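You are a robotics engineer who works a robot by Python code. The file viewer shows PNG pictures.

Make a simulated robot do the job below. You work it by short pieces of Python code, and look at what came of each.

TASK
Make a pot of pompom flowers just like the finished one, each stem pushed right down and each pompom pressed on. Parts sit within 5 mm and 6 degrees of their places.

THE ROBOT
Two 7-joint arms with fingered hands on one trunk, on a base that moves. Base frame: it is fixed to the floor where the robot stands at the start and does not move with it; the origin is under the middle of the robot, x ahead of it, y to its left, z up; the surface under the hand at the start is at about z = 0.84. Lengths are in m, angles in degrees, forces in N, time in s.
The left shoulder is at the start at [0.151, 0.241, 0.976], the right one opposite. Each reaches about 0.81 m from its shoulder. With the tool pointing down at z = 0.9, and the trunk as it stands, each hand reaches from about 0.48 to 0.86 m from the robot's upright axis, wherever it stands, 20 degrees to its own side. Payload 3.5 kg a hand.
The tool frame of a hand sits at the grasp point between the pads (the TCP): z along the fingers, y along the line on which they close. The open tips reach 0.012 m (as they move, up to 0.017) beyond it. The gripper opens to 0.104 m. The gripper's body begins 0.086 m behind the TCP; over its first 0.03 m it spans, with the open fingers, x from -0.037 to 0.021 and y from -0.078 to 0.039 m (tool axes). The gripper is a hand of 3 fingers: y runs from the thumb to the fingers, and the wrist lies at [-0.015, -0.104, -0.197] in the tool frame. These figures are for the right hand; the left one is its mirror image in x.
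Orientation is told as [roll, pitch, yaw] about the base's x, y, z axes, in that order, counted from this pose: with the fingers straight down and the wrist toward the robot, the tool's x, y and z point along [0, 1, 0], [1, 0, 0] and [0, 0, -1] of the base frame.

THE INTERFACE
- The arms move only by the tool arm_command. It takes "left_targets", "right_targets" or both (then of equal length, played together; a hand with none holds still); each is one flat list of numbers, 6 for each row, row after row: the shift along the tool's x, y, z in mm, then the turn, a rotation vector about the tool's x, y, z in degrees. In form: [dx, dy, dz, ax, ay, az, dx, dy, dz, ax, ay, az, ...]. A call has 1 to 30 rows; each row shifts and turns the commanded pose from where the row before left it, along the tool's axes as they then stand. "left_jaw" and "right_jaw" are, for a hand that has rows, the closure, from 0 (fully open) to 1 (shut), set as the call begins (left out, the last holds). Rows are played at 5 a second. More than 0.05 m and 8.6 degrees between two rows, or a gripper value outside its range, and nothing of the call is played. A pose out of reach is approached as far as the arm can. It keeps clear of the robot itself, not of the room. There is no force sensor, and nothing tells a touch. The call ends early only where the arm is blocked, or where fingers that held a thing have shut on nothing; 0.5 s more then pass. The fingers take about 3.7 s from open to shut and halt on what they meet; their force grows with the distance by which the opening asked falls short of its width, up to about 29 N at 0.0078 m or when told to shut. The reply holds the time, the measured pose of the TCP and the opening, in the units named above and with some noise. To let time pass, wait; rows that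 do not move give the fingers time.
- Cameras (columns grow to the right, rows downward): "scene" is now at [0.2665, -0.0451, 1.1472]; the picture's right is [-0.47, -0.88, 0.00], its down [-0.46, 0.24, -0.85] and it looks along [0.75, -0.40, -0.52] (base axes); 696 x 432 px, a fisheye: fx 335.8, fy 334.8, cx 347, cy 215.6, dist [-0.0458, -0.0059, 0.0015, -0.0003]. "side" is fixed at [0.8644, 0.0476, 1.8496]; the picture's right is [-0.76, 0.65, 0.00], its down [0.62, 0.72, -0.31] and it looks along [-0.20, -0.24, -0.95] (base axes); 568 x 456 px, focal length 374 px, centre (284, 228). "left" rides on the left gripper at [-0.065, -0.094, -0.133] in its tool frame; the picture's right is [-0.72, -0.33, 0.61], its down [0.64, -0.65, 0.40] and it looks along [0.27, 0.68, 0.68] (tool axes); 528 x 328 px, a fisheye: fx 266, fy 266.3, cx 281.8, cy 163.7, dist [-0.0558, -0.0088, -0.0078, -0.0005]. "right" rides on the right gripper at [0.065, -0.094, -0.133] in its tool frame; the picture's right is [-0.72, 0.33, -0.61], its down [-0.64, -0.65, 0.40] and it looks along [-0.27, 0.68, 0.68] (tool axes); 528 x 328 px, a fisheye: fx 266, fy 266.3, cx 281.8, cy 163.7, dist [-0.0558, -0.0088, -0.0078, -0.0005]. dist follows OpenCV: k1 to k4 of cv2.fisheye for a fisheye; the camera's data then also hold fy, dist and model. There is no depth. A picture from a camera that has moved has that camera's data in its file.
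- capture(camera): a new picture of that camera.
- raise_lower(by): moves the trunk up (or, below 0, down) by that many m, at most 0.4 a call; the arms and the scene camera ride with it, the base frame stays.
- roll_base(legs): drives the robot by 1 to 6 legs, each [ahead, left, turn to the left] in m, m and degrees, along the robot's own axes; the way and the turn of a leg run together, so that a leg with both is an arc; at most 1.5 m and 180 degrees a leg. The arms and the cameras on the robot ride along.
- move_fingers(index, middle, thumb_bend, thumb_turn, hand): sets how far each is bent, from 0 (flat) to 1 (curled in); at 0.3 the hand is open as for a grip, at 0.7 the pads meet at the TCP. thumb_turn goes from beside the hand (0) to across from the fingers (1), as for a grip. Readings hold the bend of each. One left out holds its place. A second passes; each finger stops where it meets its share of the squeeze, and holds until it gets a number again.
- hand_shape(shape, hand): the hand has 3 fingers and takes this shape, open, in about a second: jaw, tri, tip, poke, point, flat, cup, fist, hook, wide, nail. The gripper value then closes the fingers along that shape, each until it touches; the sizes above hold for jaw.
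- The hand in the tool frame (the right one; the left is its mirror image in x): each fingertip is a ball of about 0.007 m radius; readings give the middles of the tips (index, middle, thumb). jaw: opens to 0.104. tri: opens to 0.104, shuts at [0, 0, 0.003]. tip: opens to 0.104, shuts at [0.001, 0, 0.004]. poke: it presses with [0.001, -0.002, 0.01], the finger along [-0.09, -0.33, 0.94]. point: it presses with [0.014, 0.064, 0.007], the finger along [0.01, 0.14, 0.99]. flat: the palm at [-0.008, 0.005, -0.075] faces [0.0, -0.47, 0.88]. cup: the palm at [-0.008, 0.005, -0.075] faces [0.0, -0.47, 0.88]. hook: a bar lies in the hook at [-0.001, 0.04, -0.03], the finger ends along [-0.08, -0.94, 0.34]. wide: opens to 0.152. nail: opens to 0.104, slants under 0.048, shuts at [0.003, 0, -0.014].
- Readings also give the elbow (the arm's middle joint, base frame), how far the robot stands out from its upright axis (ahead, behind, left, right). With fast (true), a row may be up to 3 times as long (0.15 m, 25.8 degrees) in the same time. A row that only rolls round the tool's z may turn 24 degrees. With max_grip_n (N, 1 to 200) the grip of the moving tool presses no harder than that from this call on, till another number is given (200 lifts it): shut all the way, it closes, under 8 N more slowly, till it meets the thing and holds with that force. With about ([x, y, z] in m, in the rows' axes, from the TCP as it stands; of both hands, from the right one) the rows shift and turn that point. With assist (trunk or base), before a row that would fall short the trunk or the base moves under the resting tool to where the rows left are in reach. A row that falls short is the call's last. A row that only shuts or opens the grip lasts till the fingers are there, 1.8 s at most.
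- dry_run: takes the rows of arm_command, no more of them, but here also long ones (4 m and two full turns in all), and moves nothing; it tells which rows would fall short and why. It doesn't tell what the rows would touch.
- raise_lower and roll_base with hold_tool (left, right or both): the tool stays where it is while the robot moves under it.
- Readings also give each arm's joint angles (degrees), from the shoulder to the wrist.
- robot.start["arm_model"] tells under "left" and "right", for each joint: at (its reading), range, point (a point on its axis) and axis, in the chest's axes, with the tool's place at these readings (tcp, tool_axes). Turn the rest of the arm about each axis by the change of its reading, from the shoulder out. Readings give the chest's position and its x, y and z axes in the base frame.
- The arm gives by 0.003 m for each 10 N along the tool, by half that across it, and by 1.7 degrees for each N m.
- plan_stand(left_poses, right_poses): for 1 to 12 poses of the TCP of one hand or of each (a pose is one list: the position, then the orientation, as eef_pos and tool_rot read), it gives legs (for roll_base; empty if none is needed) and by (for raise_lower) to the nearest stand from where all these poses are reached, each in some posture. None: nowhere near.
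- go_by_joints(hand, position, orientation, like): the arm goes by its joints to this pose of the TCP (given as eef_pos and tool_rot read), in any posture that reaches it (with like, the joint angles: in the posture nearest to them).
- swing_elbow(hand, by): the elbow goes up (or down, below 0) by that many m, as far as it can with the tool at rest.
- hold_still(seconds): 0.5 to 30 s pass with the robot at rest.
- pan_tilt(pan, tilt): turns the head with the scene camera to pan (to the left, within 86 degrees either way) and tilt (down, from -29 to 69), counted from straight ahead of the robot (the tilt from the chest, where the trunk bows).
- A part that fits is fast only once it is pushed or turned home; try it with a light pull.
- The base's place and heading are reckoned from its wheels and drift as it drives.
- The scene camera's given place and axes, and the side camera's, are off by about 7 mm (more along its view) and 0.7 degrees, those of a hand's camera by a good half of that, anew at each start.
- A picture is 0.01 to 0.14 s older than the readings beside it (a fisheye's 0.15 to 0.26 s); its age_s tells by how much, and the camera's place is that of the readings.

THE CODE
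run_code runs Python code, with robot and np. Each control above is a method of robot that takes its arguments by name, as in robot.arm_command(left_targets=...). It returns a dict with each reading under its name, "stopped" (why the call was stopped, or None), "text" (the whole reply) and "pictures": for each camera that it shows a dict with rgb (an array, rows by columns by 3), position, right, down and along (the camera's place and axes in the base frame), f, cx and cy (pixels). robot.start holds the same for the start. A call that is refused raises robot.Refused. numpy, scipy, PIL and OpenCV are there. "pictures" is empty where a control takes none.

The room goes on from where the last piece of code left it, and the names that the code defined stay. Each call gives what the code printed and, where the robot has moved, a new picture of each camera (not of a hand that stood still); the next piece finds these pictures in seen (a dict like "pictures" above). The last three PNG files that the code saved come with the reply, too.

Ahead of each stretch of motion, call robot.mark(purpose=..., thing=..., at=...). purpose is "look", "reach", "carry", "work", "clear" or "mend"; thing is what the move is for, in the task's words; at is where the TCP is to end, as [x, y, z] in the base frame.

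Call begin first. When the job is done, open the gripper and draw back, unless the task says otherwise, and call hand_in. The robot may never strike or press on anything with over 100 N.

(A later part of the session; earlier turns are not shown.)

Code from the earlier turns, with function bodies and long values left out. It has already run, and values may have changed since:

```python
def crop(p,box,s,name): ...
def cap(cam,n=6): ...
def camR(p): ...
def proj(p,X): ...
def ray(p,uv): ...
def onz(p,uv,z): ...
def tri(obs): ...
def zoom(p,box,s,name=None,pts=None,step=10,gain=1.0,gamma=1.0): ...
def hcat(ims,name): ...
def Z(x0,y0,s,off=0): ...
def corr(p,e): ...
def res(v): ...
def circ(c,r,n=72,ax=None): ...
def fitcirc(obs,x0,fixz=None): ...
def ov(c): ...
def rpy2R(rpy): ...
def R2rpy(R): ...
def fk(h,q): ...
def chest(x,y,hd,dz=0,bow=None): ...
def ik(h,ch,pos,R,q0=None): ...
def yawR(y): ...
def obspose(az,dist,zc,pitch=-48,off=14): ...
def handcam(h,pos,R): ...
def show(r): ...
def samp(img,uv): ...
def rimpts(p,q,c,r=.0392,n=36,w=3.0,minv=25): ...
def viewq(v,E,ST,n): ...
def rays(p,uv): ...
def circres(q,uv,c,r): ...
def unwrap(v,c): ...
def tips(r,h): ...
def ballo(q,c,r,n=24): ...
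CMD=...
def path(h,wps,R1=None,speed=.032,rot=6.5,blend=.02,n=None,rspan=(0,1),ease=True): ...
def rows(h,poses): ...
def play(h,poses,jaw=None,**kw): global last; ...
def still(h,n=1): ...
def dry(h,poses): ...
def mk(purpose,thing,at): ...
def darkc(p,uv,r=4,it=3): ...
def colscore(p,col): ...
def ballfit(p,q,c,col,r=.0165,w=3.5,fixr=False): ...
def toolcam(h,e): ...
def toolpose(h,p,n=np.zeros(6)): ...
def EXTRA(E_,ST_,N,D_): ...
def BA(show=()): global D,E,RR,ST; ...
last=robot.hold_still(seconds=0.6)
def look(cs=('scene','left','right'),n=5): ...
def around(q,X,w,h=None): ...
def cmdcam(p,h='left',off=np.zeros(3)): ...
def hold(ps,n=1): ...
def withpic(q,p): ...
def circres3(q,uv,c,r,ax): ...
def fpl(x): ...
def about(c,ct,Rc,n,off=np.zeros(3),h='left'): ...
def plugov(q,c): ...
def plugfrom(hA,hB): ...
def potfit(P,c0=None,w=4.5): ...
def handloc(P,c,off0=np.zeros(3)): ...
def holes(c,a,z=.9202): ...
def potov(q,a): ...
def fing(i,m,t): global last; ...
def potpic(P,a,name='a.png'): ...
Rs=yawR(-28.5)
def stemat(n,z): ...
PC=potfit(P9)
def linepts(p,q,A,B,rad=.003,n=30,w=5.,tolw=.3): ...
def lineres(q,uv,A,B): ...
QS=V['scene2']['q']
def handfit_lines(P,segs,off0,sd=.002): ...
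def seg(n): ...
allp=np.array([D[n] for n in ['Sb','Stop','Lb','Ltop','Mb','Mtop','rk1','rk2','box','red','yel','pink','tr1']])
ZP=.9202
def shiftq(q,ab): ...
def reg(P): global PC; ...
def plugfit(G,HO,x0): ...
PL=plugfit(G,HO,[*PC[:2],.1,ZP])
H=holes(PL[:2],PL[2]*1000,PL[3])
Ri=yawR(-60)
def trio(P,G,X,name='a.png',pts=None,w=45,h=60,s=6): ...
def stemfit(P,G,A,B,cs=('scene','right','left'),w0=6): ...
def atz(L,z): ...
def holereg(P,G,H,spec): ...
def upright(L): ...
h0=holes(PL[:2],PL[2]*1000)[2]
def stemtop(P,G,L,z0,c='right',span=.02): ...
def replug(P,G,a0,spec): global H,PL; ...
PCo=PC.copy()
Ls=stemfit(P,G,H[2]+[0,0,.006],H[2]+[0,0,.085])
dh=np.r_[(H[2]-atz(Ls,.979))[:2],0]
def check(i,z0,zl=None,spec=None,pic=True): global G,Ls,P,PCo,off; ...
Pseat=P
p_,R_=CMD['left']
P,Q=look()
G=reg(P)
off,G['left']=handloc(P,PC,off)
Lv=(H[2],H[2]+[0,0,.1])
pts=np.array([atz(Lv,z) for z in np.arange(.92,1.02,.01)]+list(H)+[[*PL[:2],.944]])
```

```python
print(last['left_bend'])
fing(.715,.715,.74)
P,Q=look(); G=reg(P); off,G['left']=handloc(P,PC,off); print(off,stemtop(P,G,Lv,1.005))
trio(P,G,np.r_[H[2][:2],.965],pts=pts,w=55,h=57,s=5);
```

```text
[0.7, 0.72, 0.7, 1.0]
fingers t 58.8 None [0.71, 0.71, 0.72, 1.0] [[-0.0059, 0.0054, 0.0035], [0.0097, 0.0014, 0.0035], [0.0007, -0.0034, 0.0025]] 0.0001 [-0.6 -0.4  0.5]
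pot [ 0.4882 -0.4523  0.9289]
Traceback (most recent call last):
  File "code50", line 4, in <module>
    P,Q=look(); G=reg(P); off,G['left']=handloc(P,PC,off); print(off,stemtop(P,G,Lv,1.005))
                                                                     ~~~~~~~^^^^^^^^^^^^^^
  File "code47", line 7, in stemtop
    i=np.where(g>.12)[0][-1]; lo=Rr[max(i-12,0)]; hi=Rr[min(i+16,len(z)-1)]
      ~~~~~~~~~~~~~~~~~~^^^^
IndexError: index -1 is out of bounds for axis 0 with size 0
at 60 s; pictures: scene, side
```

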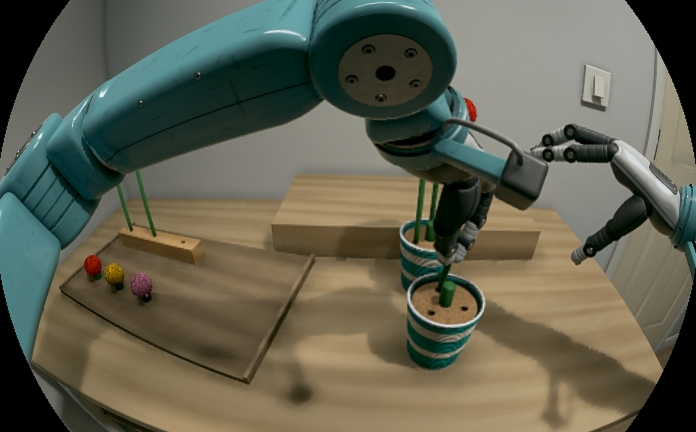

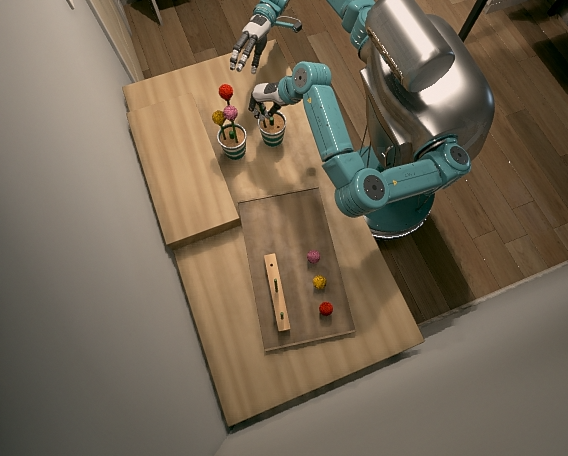

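```python
P,Q=look(); G=reg(P); off,G['left']=handloc(P,PC,off)
hcat([zoom(P['scene'],(400,215,495,335),6,pts=proj(G['scene'],pts)),zoom(P['right'],(80,115,190,235),6,pts=proj(G['right'],pts))],'a.png')
zoom(P['left'],(225,160,385,290),6,'b.png',pts=proj(G['left'],pts));
```

```text
pot [ 0.4882 -0.4523  0.9289]
at 60 s; pictures: a.png, b.png
```

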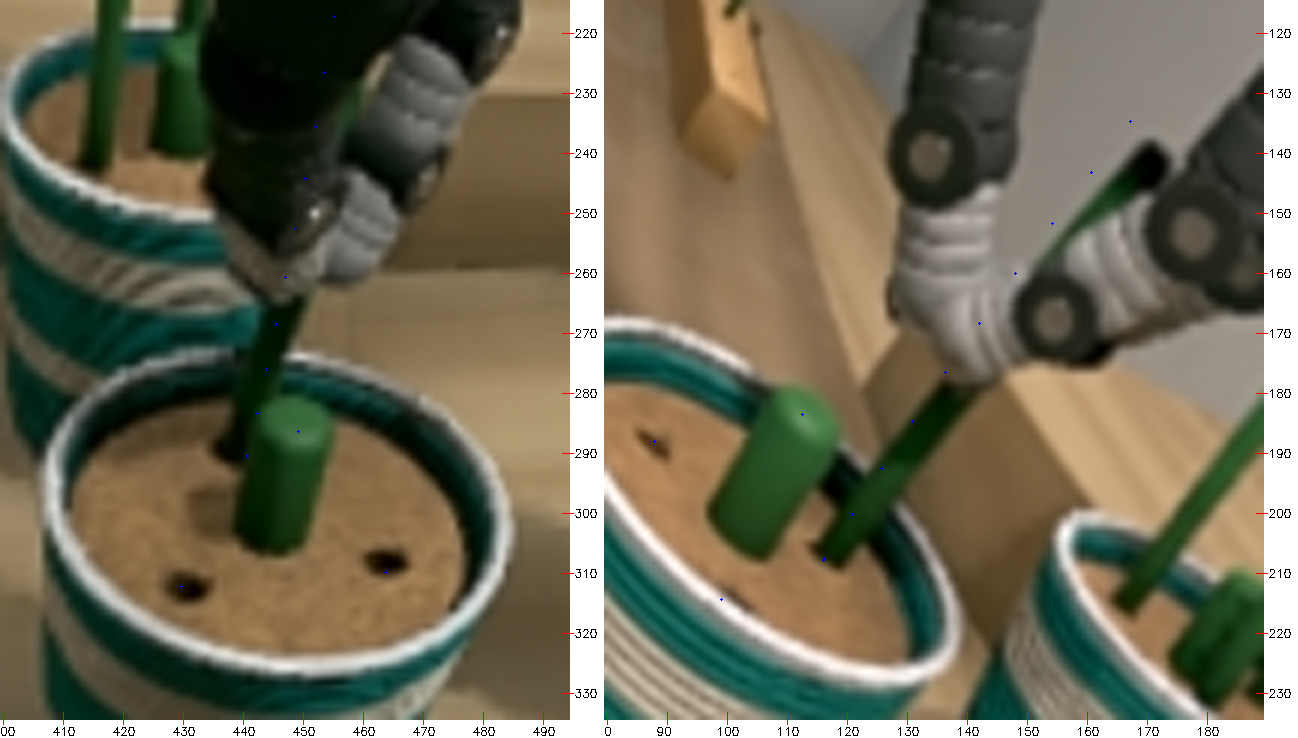

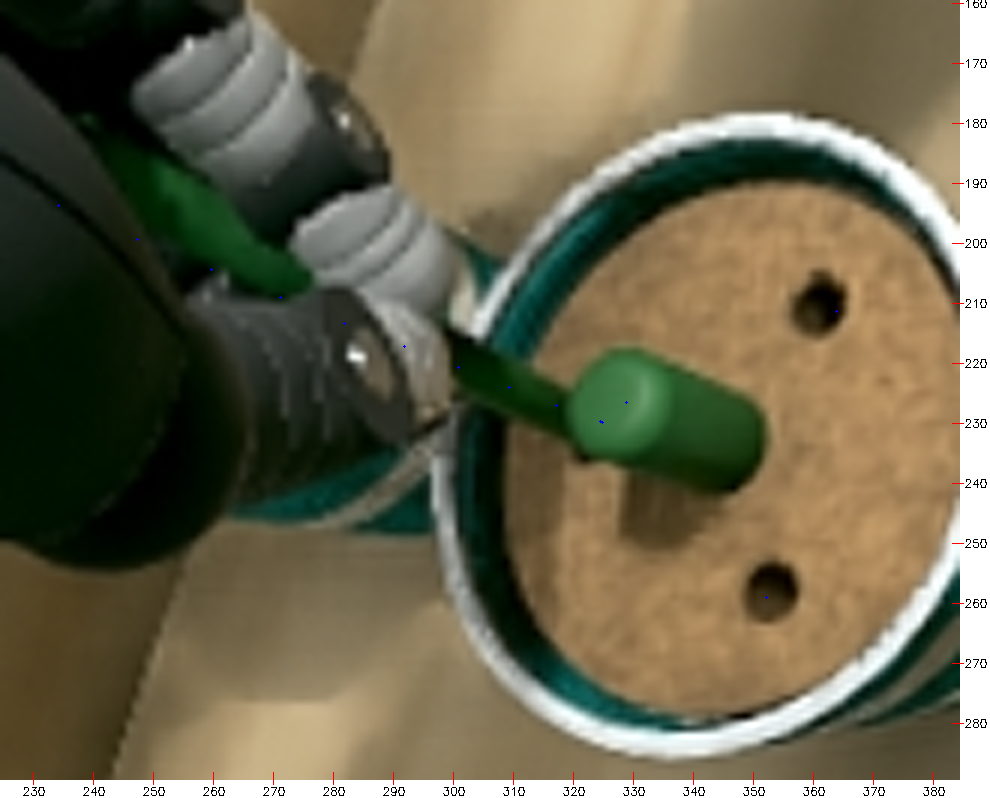

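```python
Ls=stemfit(P,G,H[2]+[0,-.001,.006],H[2]+[.001,-.008,.085]); print(CMD['left'][1].T@(atz(Ls,.969)-CMD['left'][0]-off))
p_,R_=CMD['left']; dh=np.r_[(H[2]-atz(Ls,.969))[:2],0]; dh=dh/np.linalg.norm(dh)*.0042-R_[:,1]*[.002,.002,0]; print(dh)
mk('mend','short stem',p_+dh-[0,0,.004])
play('left',[(p_+dh*k-[0,0,d],R_) for d,k in [(.001,.5),(.004,1)]])
last=robot.move_fingers(index=.59,thumb_bend=.61,hand='left'); print(last['left_bend'],last['left_fingertips'])
P,Q=look(); G=reg(P); off,G['left']=handloc(P,PC,off)
hcat([zoom(P['scene'],(400,215,495,335),6,pts=proj(G['scene'],pts)),zoom(P['right'],(80,115,190,235),6,pts=proj(G['right'],pts))],'a.png')
zoom(P['left'],(225,160,385,290),6,'b.png',pts=proj(G['left'],pts));
```

```text
stem {'scene': (2, 0.52, 0.2), 'right': (15, 0.01, 0.1), 'left': (9, -0.07, 0.17)} tilt [ 1.6276 -4.5374]
[0.0043 0.0086 0.0048]
[-0.0037  0.0049  0.    ]
left t 61.4 stop None pos [0.501, -0.451, 0.9688] err mm [ 1.2 -0.1  0.5] rot [4.1, -3.4, -59.8] cmd [  4.1  -3.5 -60.1] open 0.0001
   tips [[-0.0057, 0.0041, 0.002], [0.01, 0.0013, 0.0029], [0.0003, -0.0031, 0.0014]] elbow [0.5218, -0.0915, 1.091] q [132.4, 12.6, -77.1, 100.5, 79.7, -79.9, 50.8] chest [0.1479, -0.2525, 0.984]
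[0.59, 0.71, 0.62, 1.0] [[-0.006, 0.0209, 0.0042], [0.0108, 0.0045, 0.0028], [0.0023, -0.0188, 0.0018]]
pot [ 0.4883 -0.4523  0.9289]
at 63 s; pictures: scene, left, side, a.png, b.png
```

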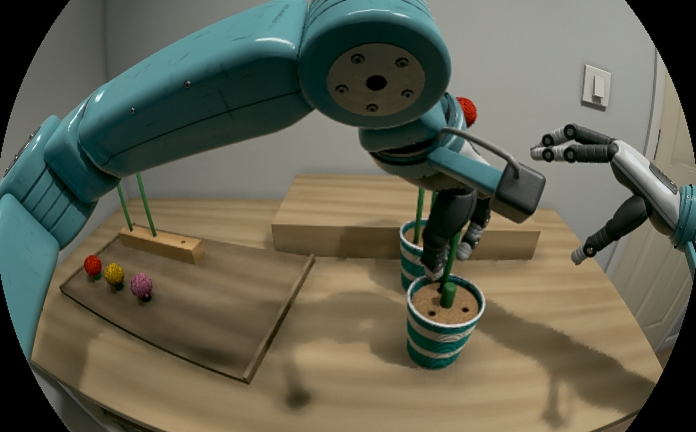

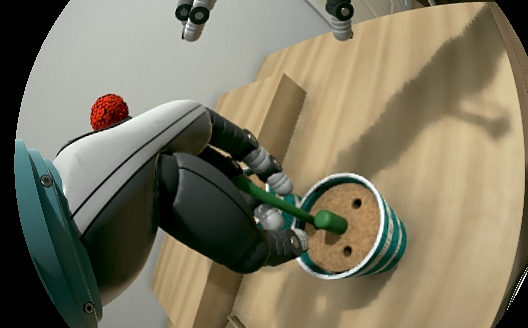

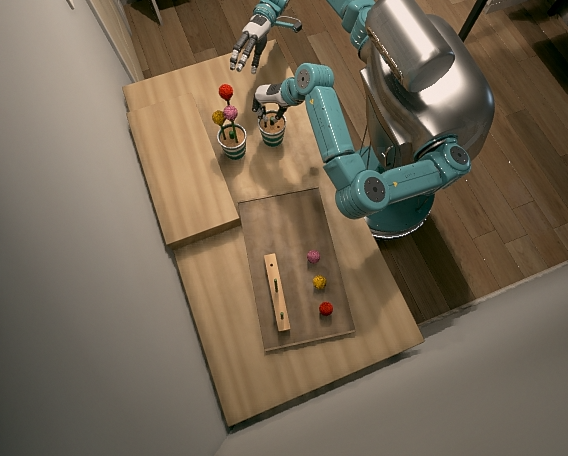

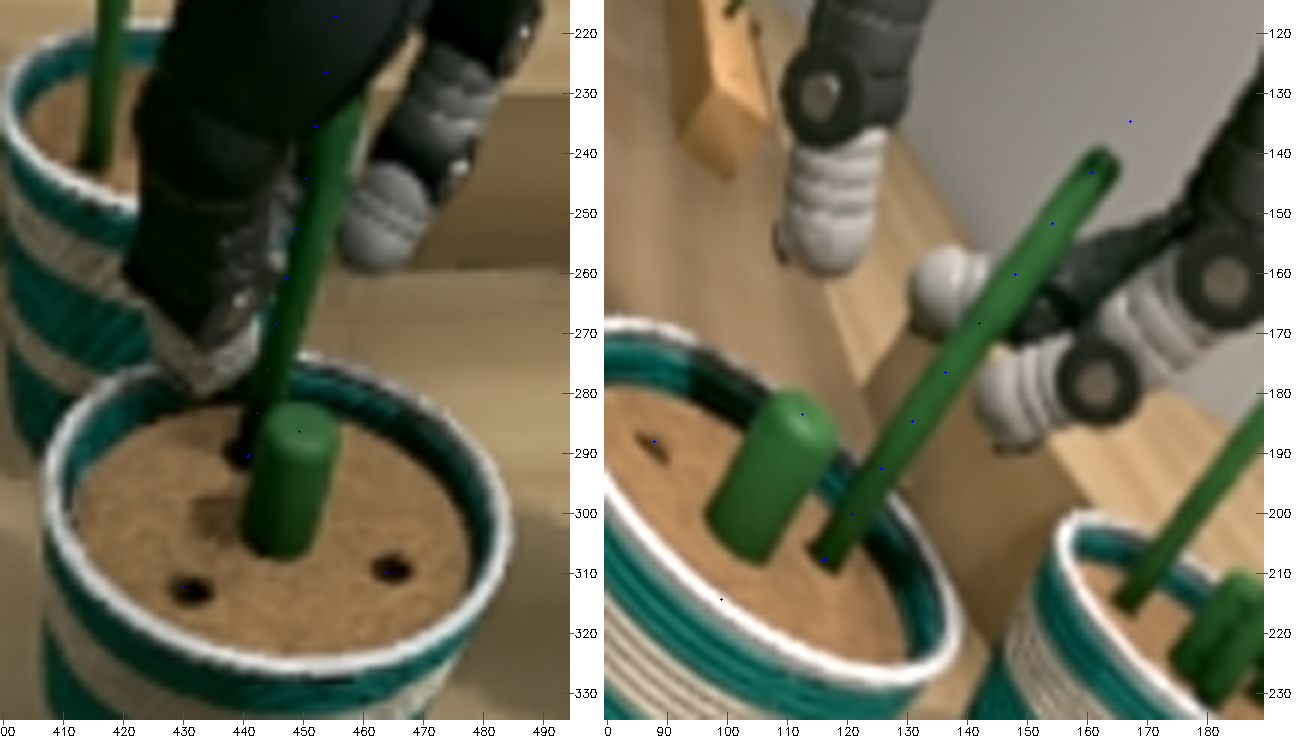

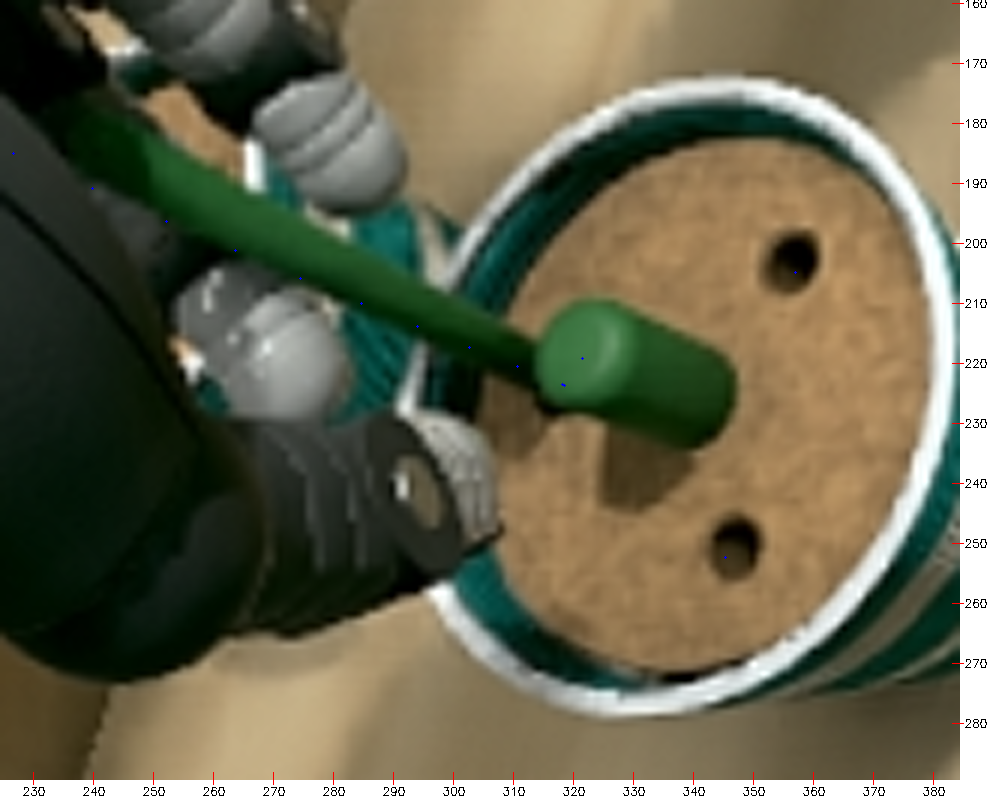

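```python
PCo=PC.copy(); replug(P,G,107,dict(scene=[0,1],left=[0,1],right=[0]))
Ls=stemfit(P,G,H[2]+[0,-.001,.006],H[2]+[-.002,-.003,.078]); zt=stemtop(P,G,Ls,1.003); TOP=atz(Ls,zt); print(TOP)
p_,R_=CMD['left']; PK=np.array([-.001,-.001,.0102])
tg=TOP+[0,0,.014]-Ri@PK-off; print(tg-p_)
mk('reach','short stem',tg-[0,0,.014])
play('left',path('left',[p_+[.001,-.002,.03],tg],Ri,blend=.006,n=5))
last=robot.hand_shape(shape='poke',hand='left'); print(last['left_bend'],last['left_fingertips'])
P,Q=look(); G=reg(P); off,G['left']=handloc(P,PC,off); print(off)
Ls=stemfit(P,G,*Ls); zt=stemtop(P,G,Ls,1.003); TOP=atz(Ls,zt); print(TOP)
def tipw(i): return CMD['left'][0]+off+CMD['left'][1]@np.array(last['left_fingertips'][i])
print('tip',tipw(0))
bs={c:around(G[c],TOP+[0,0,.005],35,40) for c in G}; print(bs)
hcat([zoom(P[c],bs[c],7,pts=np.vstack([ballo(G[c],tipw(0),.007),proj(G[c],[TOP+[0,0,d] for d in (0,.005,.01,.015,.02)])])) for c in bs],'a.png');
```

```text
plug [ 0.4871 -0.4531] rel [-1.1397 -0.7879] yaw 107.79822075326717 z 0.9196348145340433 [ 0.19 -0.21  0.3  -0.08 -0.16  0.27 -0.03 -0.16 -0.24 -0.3  -0.57]
stem {'scene': (18, -0.15, 0.38), 'right': (24, -0.02, 0.11), 'left': (16, 0.09, 0.38)} tilt [-2.4402 -2.0152]
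[ 0.5041 -0.4606  1.005 ]
[ 0.0071 -0.0104  0.06  ]
left t 64.4 stop None pos [0.507, -0.4611, 1.0274] err mm [ 0.1  0.2 -0.8] rot [0.0, 0.2, -59.9] cmd [  0.   0. -60.] open 0.0263
   tips [[-0.006, 0.0209, 0.0042], [0.0112, 0.0052, 0.0022], [0.0023, -0.0188, 0.0018]] elbow [0.5072, -0.1098, 1.1116] q [136.0, 7.7, -71.8, 84.1, 88.6, -84.9, 41.0] chest [0.1479, -0.2525, 0.984]
[0.68, 0.91, 1.0, 0.92] [[-0.0021, 0.0047, 0.0046], [0.0087, -0.003, -0.0445], [-0.0118, 0.0009, -0.0371]]
pot [ 0.4882 -0.4523  0.9289]
[-0.0012  0.0003 -0.0008]
stem {'scene': (27, -0.11, 0.26), 'right': (43, -0.01, 0.08), 'left': (20, 0.08, 0.22)} tilt [-2.3524 -2.9718]
[ 0.504  -0.4625  1.0046]
tip [ 0.5062 -0.4661  1.0229]
{'scene': (426, 178, 496, 258), 'right': (133, 97, 203, 177), 'left': (267, 178, 337, 258)}
at 66 s; pictures: scene, left, side, a.png
```

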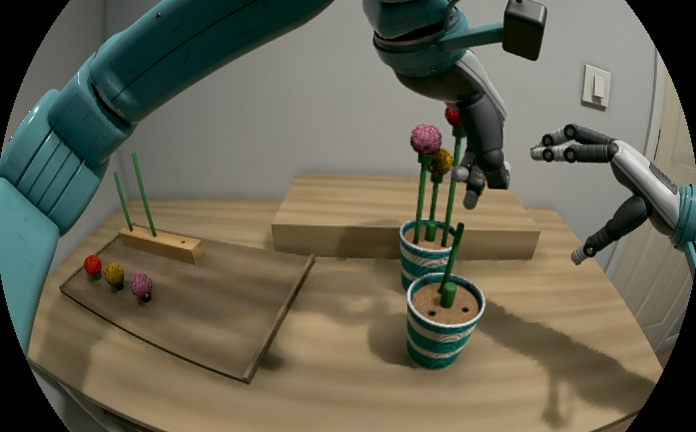

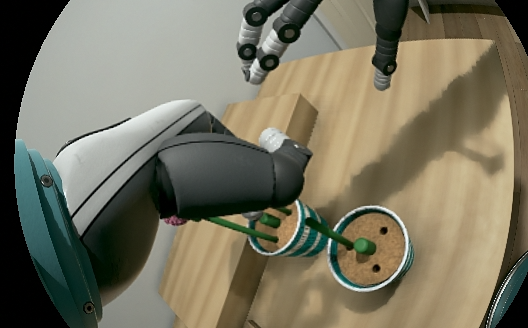

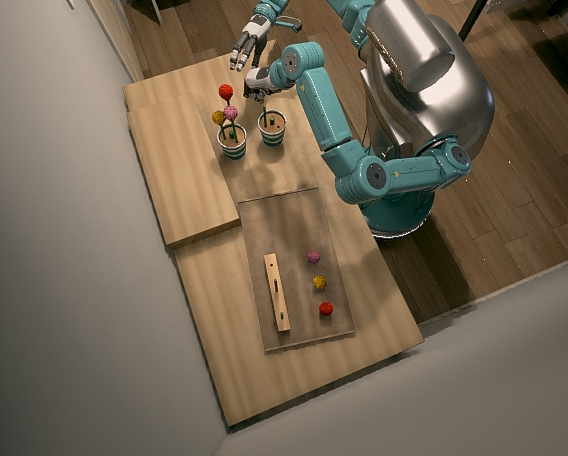

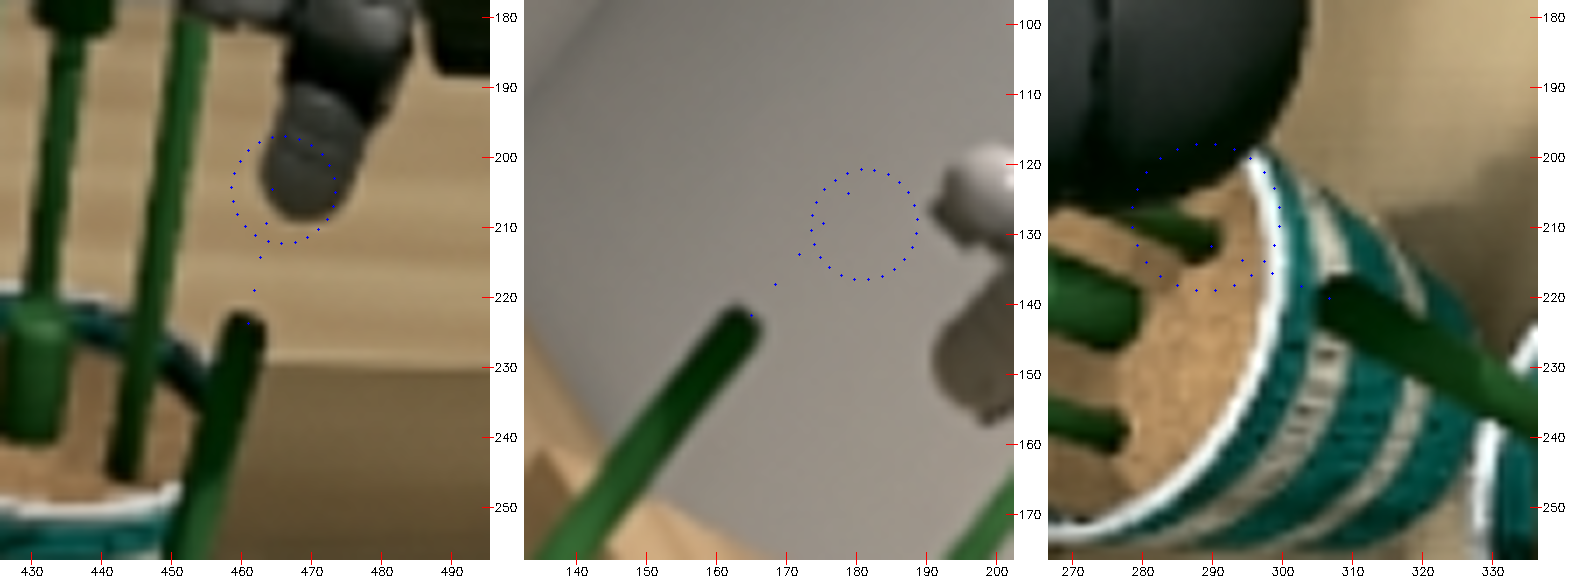

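```python
print(last['text'])
last=robot.hold_still(seconds=0.5); print(last['left_shape'],last['left_bend'],last['left_fingertips'])
P,Q=look(); G=reg(P); off,G['left']=handloc(P,PC,off); print(off)
Ls=stemfit(P,G,*Ls); zt=stemtop(P,G,Ls,1.003); TOP=atz(Ls,zt); print(TOP,'tip',tipw(0))
bs={c:around(G[c],TOP+[0,0,.025],60,65) for c in G}; print(bs)
hcat([zoom(P[c],bs[c],4,pts=np.vstack([ballo(G[c],tipw(i),.007) for i in range(3)]+[proj(G[c],[TOP+[0,0,d] for d in (0,.005,.01,.015,.02)])])) for c in bs],'a.png');
```

```text
clock: 66.0
left_eef_pos: [0.5069, -0.4611, 1.0273]
left_tool_rot: [0.0, 0.1, -59.9]
left_opening: 0.0
left_shape: poke
left_bend: [0.68, 0.91, 1.0, 0.92]
left_fingertips: [[-0.0021, 0.0047, 0.0046], [0.0087, -0.003, -0.0445], [-0.0118, 0.0009, -0.0371]]
left_joint angles: [136.0, 7.8, -71.8, 84.2, 88.5, -84.8, 41.2]
left_elbow: [0.5109, -0.1126, 1.1116]
right_eef_pos: [0.477, -0.5748, 1.0247]
right_tool_rot: [0.2, -50.2, 23.7]
right_opening: 0.104
right_shape: jaw
right_bend: [0.3, 0.3, 0.3, 0.97]
right_fingertips: [[0.0059, 0.0586, 0.0035], [-0.0098, 0.0595, 0.0041], [0.0004, -0.0592, 0.0014]]
right_joint angles: [123.0, 83.9, -80.2, 131.2, 87.0, -18.6, 17.7]
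right_elbow: [0.0389, -0.7843, 0.9934]
trunk travel left (down, up): [-0.077, 0.677]
robot x, y, heading: [0.0263, -0.2066, -19.7]
stands out: [0.601, 0.24, 0.321, 0.603]
chest position: [0.1479, -0.2525, 0.984]
chest axes: [[0.8745, -0.3155, -0.3683], [0.3393, 0.9407, 0.0], [0.3465, -0.125, 0.9297]]
head pan, tilt: [4.9, 28.9]
poke [0.71, 0.93, 1.0, 1.0] [[-0.0021, 0.0011, 0.0032], [0.0096, -0.0039, -0.0466], [-0.0062, -0.0032, -0.04]]
pot [ 0.4882 -0.4523  0.9289]
[-0.001   0.0003 -0.0008]
stem {'scene': (27, -0.08, 0.25), 'right': (43, -0.0, 0.07), 'left': (19, 0.09, 0.3)} tilt [-2.2722 -2.8944]
[ 0.5041 -0.4624  1.0046] tip [ 0.5046 -0.463   1.0242]
{'scene': (405, 134, 525, 264), 'right': (122, 54, 242, 184), 'left': (225, 145, 345, 275)}
at 67 s; pictures: scene, side, a.png
```

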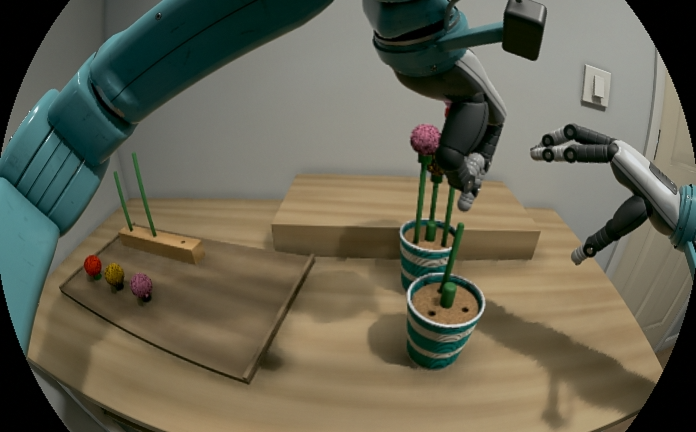

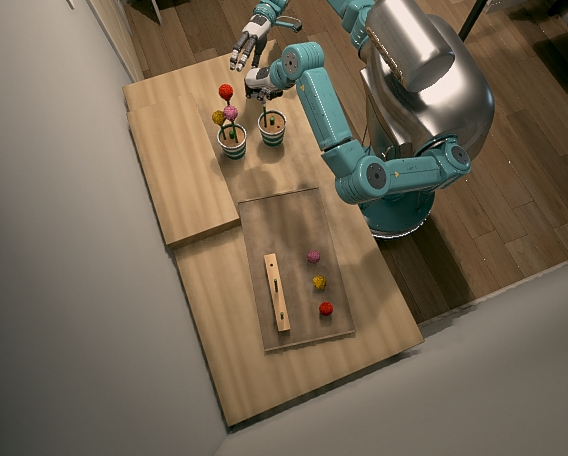

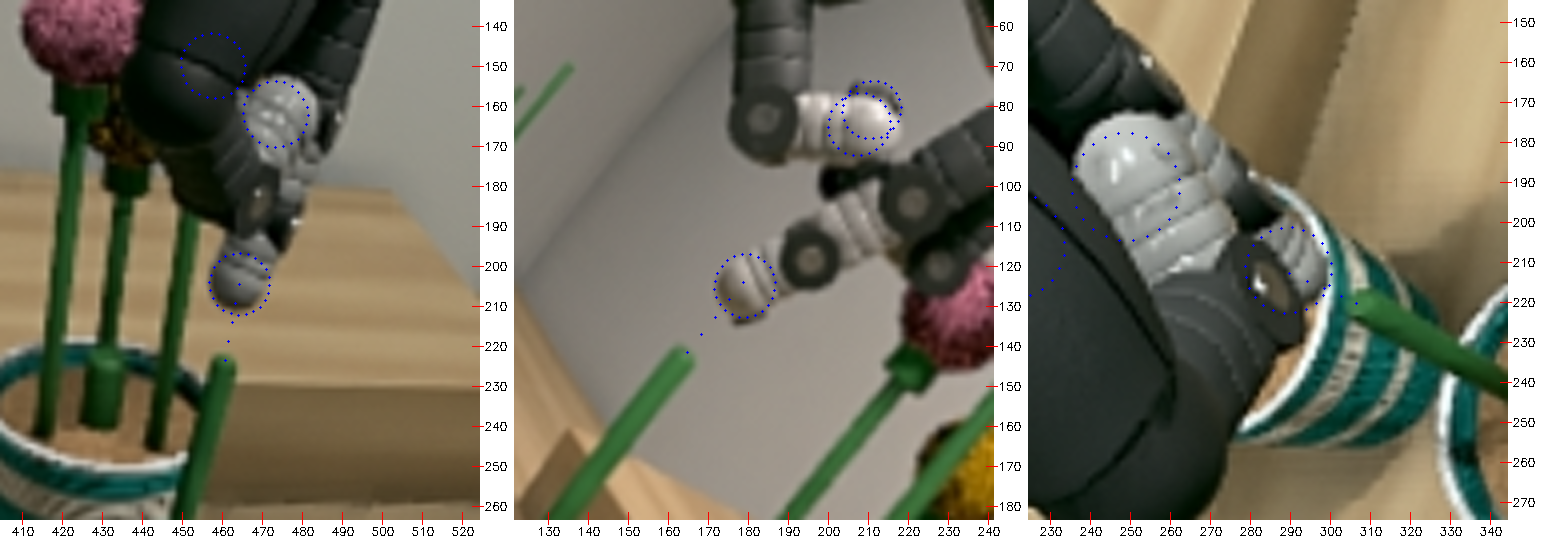

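```python
p_,R_=CMD['left']; p1=p_+np.r_[(TOP-tipw(0))[:2],0]-R_[:,1]*.0012; dh=np.r_[(H[2]-TOP)[:2],0]*.8; print(dh)
mk('work','short stem',p1+dh-[0,0,.015])
play('left',hold([(p1+dh*k-[0,0,d],R_) for d,k in [(.005,0),(.010,0),(.013,0),(.014,.3),(.015,.65),(.016,1)]]))
def presspic(i,z0):
    global P,G,off,Ls,TOP
    P,Q=look(); G=reg(P); off,G['left']=handloc(P,PC,off); print(off)
    Ls=stemfit(P,G,H[i]+[0,0,.006],np.r_[H[i][:2],z0-.008])
    try: zt=stemtop(P,G,Ls,z0)
    except Exception: zt=z0; print('no top')
    TOP=atz(Ls,zt); print('top',TOP,'tip',tipw(0))
    bs={c:around(G[c],TOP-[0,0,.01],35,45) for c in G}; print(bs)
    hcat([zoom(P[c],bs[c],7,pts=proj(G[c],[[*H[i][:2],z] for z in np.arange(.92,1.12,.01)])) for c in bs],'a.png')
presspic(2,1.002)
```

```text
[0.0029 0.0039 0.    ]
left t 68.0 stop None pos [0.5078, -0.4559, 1.0142] err mm [-0.8 -0.2  2. ] rot [-0.1, -0.1, -60.0] cmd [  0.   0. -60.] open 0.0
   tips [[-0.0033, -0.0003, 0.0014], [0.0096, -0.0039, -0.0466], [-0.0056, -0.0022, -0.0413]] elbow [0.5113, -0.1058, 1.1022] q [134.4, 9.6, -72.2, 87.7, 87.4, -84.0, 42.5] chest [0.1476, -0.2523, 0.9841]
pot [ 0.4885 -0.4525  0.9288]
[-0.0016  0.0001  0.0032]
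stem {'scene': (15, 0.01, 0.36), 'right': (42, 0.0, 0.08), 'left': (19, -0.03, 0.14)} tilt [-2.4434  0.0052]
top [ 0.5043 -0.4565  1.0036] tip [ 0.504  -0.4571  1.0141]
{'scene': (418, 189, 488, 279), 'right': (119, 102, 189, 192), 'left': (271, 175, 341, 265)}
at 68 s; pictures: scene, left, side, a.png
```

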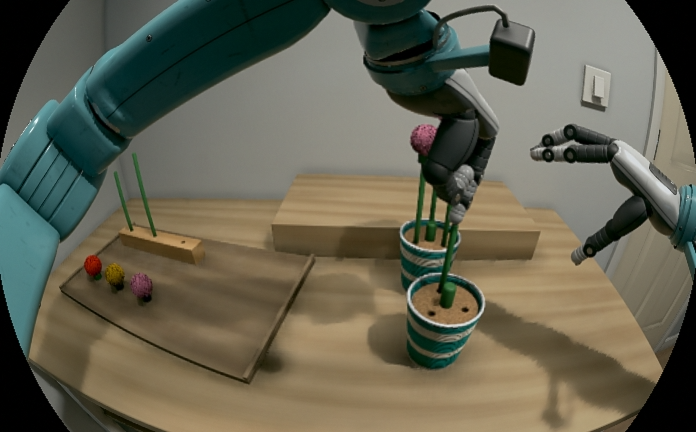

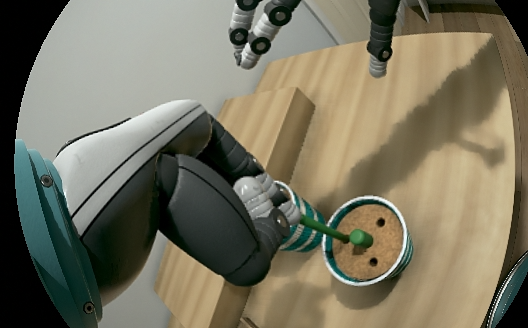

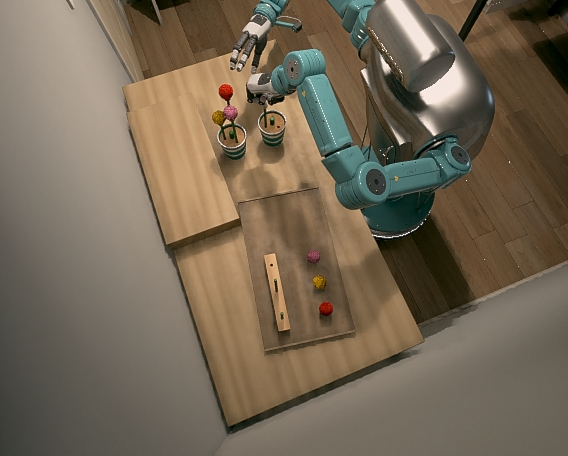

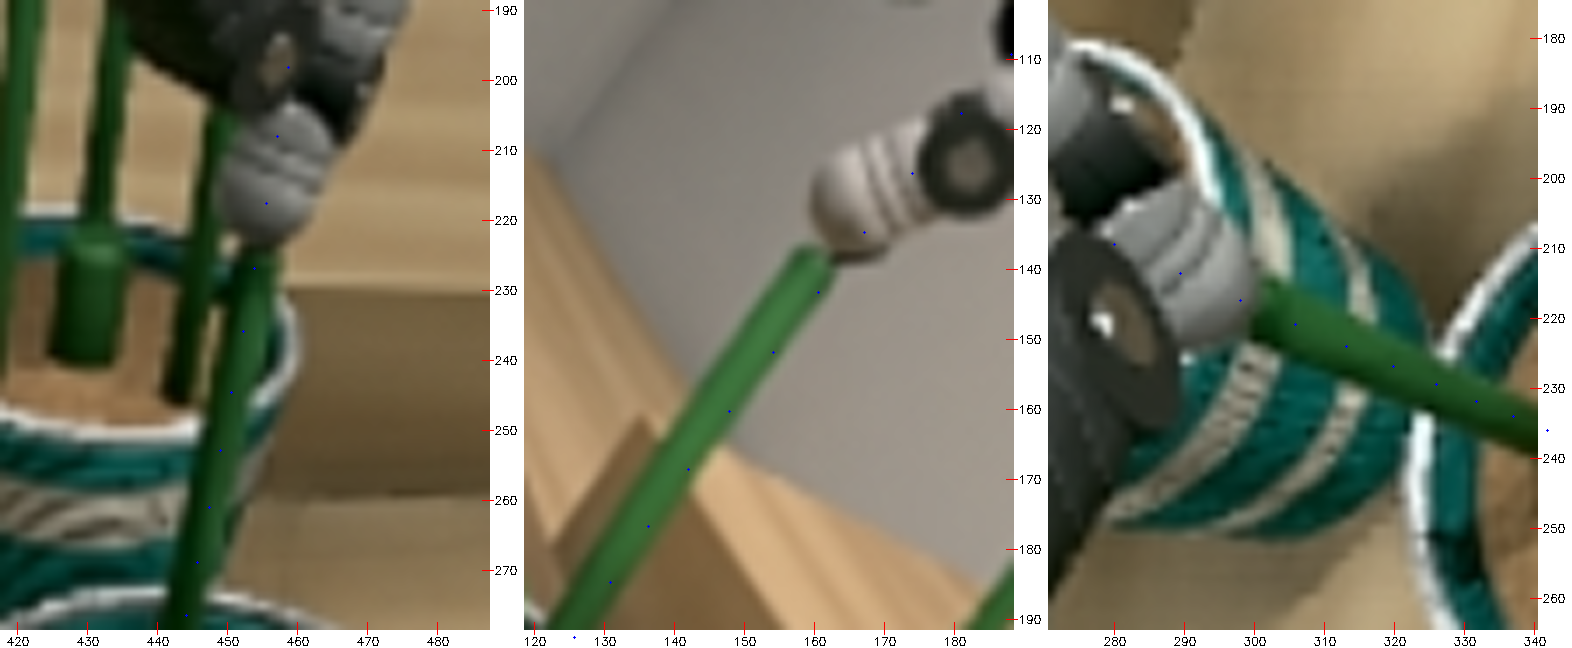

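```python
p_,R_=CMD['left']
play('left',hold([(p_+np.array([.003,-.0008,0])*k-[0,0,d],R_) for d,k in [(.0005,.5),(.002,1),(.0035,1)]]))
presspic(2,1.001)
```

```text
left t 69.3 stop None pos [0.5106, -0.4566, 1.0136] err mm [-1.  -0.1  4.9] rot [-0.1, -0.3, -59.8] cmd [  0.   0. -60.] open 0.0
   tips [[-0.0021, -0.0013, 0.0019], [0.0096, -0.0039, -0.0466], [-0.0056, -0.0022, -0.0413]] elbow [0.5121, -0.1061, 1.1003] q [134.2, 9.6, -72.2, 87.4, 87.1, -83.7, 42.2] chest [0.1478, -0.2535, 0.9831]
pot [ 0.4887 -0.4525  0.9286]
[-0.0018 -0.0005  0.0069]
stem {'scene': (10, -0.04, 0.43), 'right': (42, -0.0, 0.07), 'left': (16, 0.01, 0.06)} tilt [-0.6188 -1.0181]
top [ 0.5083 -0.4587  1.0024] tip [ 0.5073 -0.4569  1.0137]
{'scene': (418, 188, 488, 278), 'right': (121, 105, 191, 195), 'left': (271, 174, 341, 264)}
at 69 s; pictures: scene, side, a.png
```

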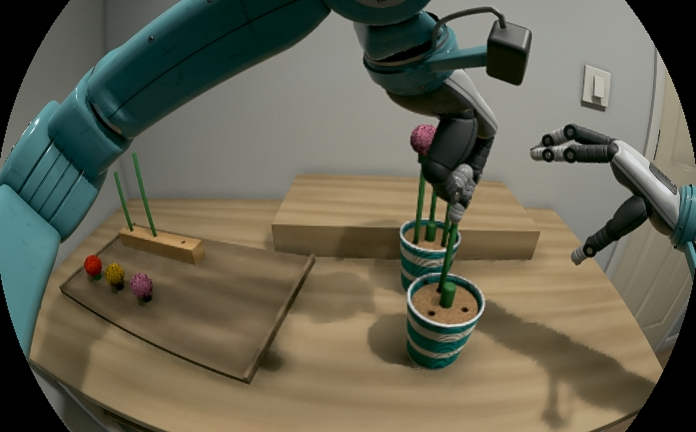

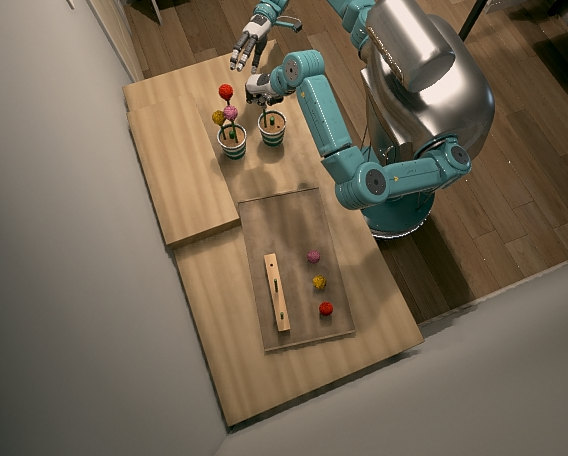

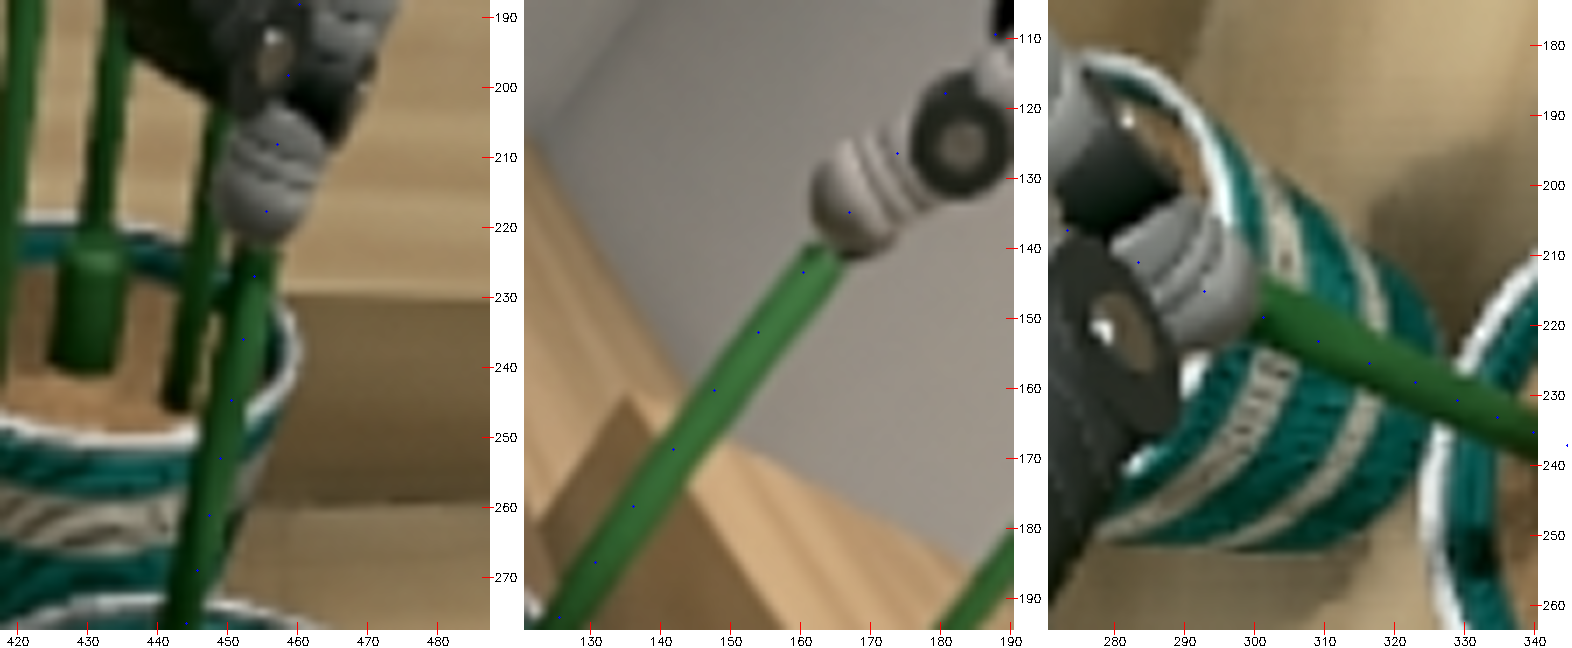

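```python
p_,R_=CMD['left']
GS=np.array([.0023,.0025,0]); offr=np.array([-.0008,.0004,.0025])
tg=stemat('M',.977)-Rs@GS-offr
mk('reach','medium stem',tg)
ps=[(p_+[0,0,d],R_) for d in (.004,.011,.022)]
sv_=CMD['left']; CMD['left']=list(ps[-1])
ps+=path('left',[p_+[0,0,.04],[.55,-.33,1.07],[.78,-.03,1.078],[*tg[:2],1.06],[*tg[:2],1.024]],Rs,blend=.014,speed=.04,rspan=(.1,.9)); CMD['left']=sv_
play('left',ps)
fing(.6,.6,.61)
P,Q=look(); PCo=PC.copy(); G=reg(P); replug(P,G,PL[2]*1000,dict(scene=[0,1],right=[0]))
Ls=stemfit(P,G,H[2]+[0,0,.006],H[2]+[0,0,.078],cs=('scene','right')); print('top',atz(Ls,stemtop(P,G,Ls,1.003)),H)
off,ql,k=handfit_lines(P,[seg(n) for n in 'LM'],offr); print(off,k)
hcat([zoom(P['left'],(220,100,420,300),4,pts=proj(ql,allp)),zoom(P['scene'],(90,110,190,260),6,pts=proj(QS,allp))],'a.png');
```

```text
left t 74.5 stop None pos [0.8103, -0.02, 1.0257] err mm [-3.1 -1.   1.7] rot [0.3, 0.1, -28.5] cmd [  0.    0.  -28.5] open 0.0
   tips [[-0.0018, 0.0002, 0.0036], [0.0096, -0.0039, -0.0466], [-0.0056, -0.0022, -0.0413]] elbow [0.507, 0.0977, 1.0638] q [132.7, 50.0, -71.0, 53.2, 82.9, -89.5, -5.7] chest [0.1482, -0.2537, 0.9832]
fingers t 75.7 None [0.5, 0.77, 0.57, 1.0] [[-0.0057, 0.0258, 0.0081], [0.01, 0.0064, -0.0189], [-0.0012, -0.0078, -0.0062]] 0.0223 [-3.2 -1.   2. ]
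pot [ 0.4883 -0.4522  0.9289]
plug [ 0.4877 -0.4527] rel [-0.559  -0.4369] yaw 107.48479849625869 z 0.9195589856577042 [ 0.04 -0.39  0.29 -0.12 -0.22 -0.41 -0.64]
stem {'scene': (3, 0.0, 0.13), 'right': (43, -0.0, 0.08)} tilt [-0.2072 -0.283 ]
top [ 0.5085 -0.4568  1.0036] [[ 0.4814 -0.4327  0.9196]
 [ 0.4735 -0.4682  0.9196]
 [ 0.5082 -0.4572  0.9196]]
[-0.0031 -0.0016  0.0025] [27, 30]
at 76 s; pictures: scene, left, side, a.png
```

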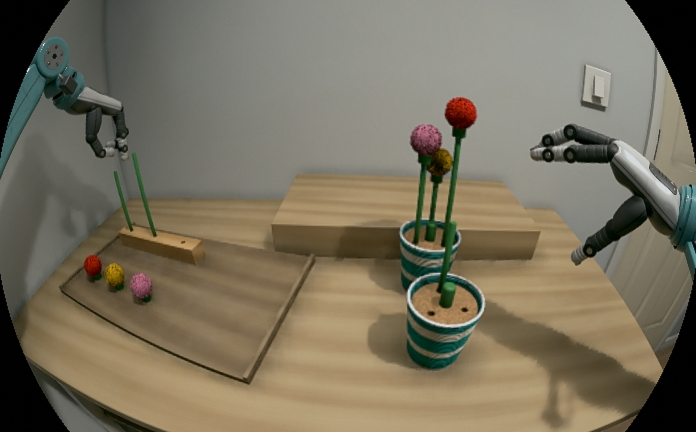

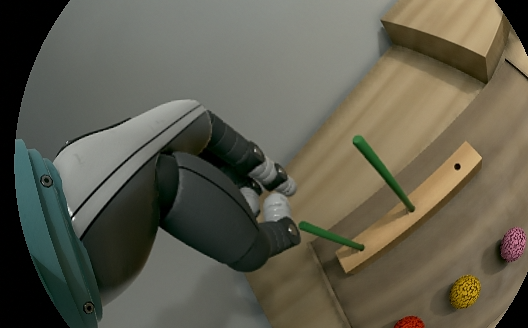

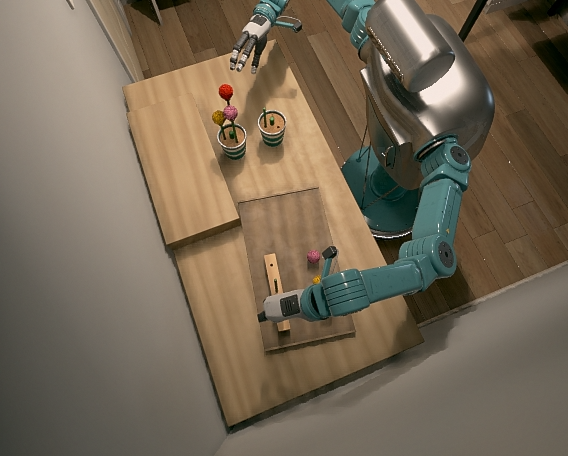

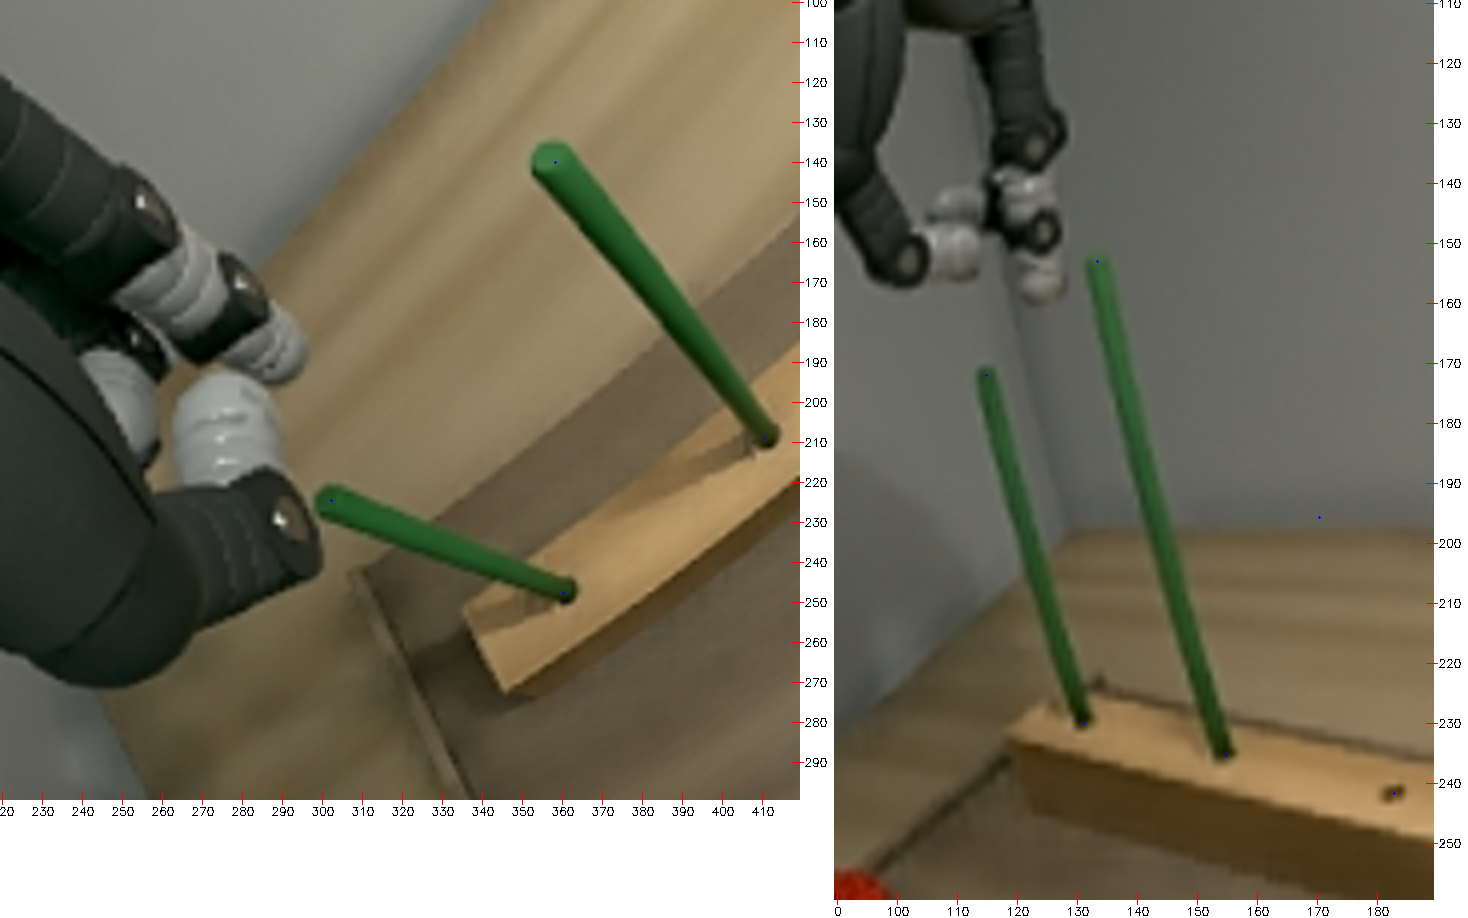

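```python
tg=stemat('M',.977)-Rs@GS-off
play('left',path('left',[[*tg[:2],1.016]],n=3))
print(last['left_shape'],last['left_bend'])
P,Q=look(); off,ql,k=handfit_lines(P,[seg(n) for n in 'LM'],off); print(off,k)
hcat([zoom(P['left'],(220,100,420,300),4,pts=proj(ql,allp)),zoom(P['scene'],(90,110,190,260),6,pts=proj(QS,allp))],'a.png');
```

```text
left t 76.8 stop None pos [0.8163, -0.0169, 1.0173] err mm [0.7 0.1 1.3] rot [0.2, 0.1, -28.5] cmd [  0.    0.  -28.5] open 0.0404
   tips [[-0.0069, 0.0352, 0.008], [0.0121, 0.0155, 0.0], [0.0008, -0.0198, 0.0024]] elbow [0.5072, 0.1036, 1.0596] q [131.7, 50.3, -70.8, 52.8, 82.9, -88.6, -6.4] chest [0.1483, -0.2538, 0.9832]
fingers [0.45, 0.67, 0.61, 1.0]
[-0.0013 -0.0006  0.0025] [27, 30]
at 77 s; pictures: scene, left, side, a.png
```

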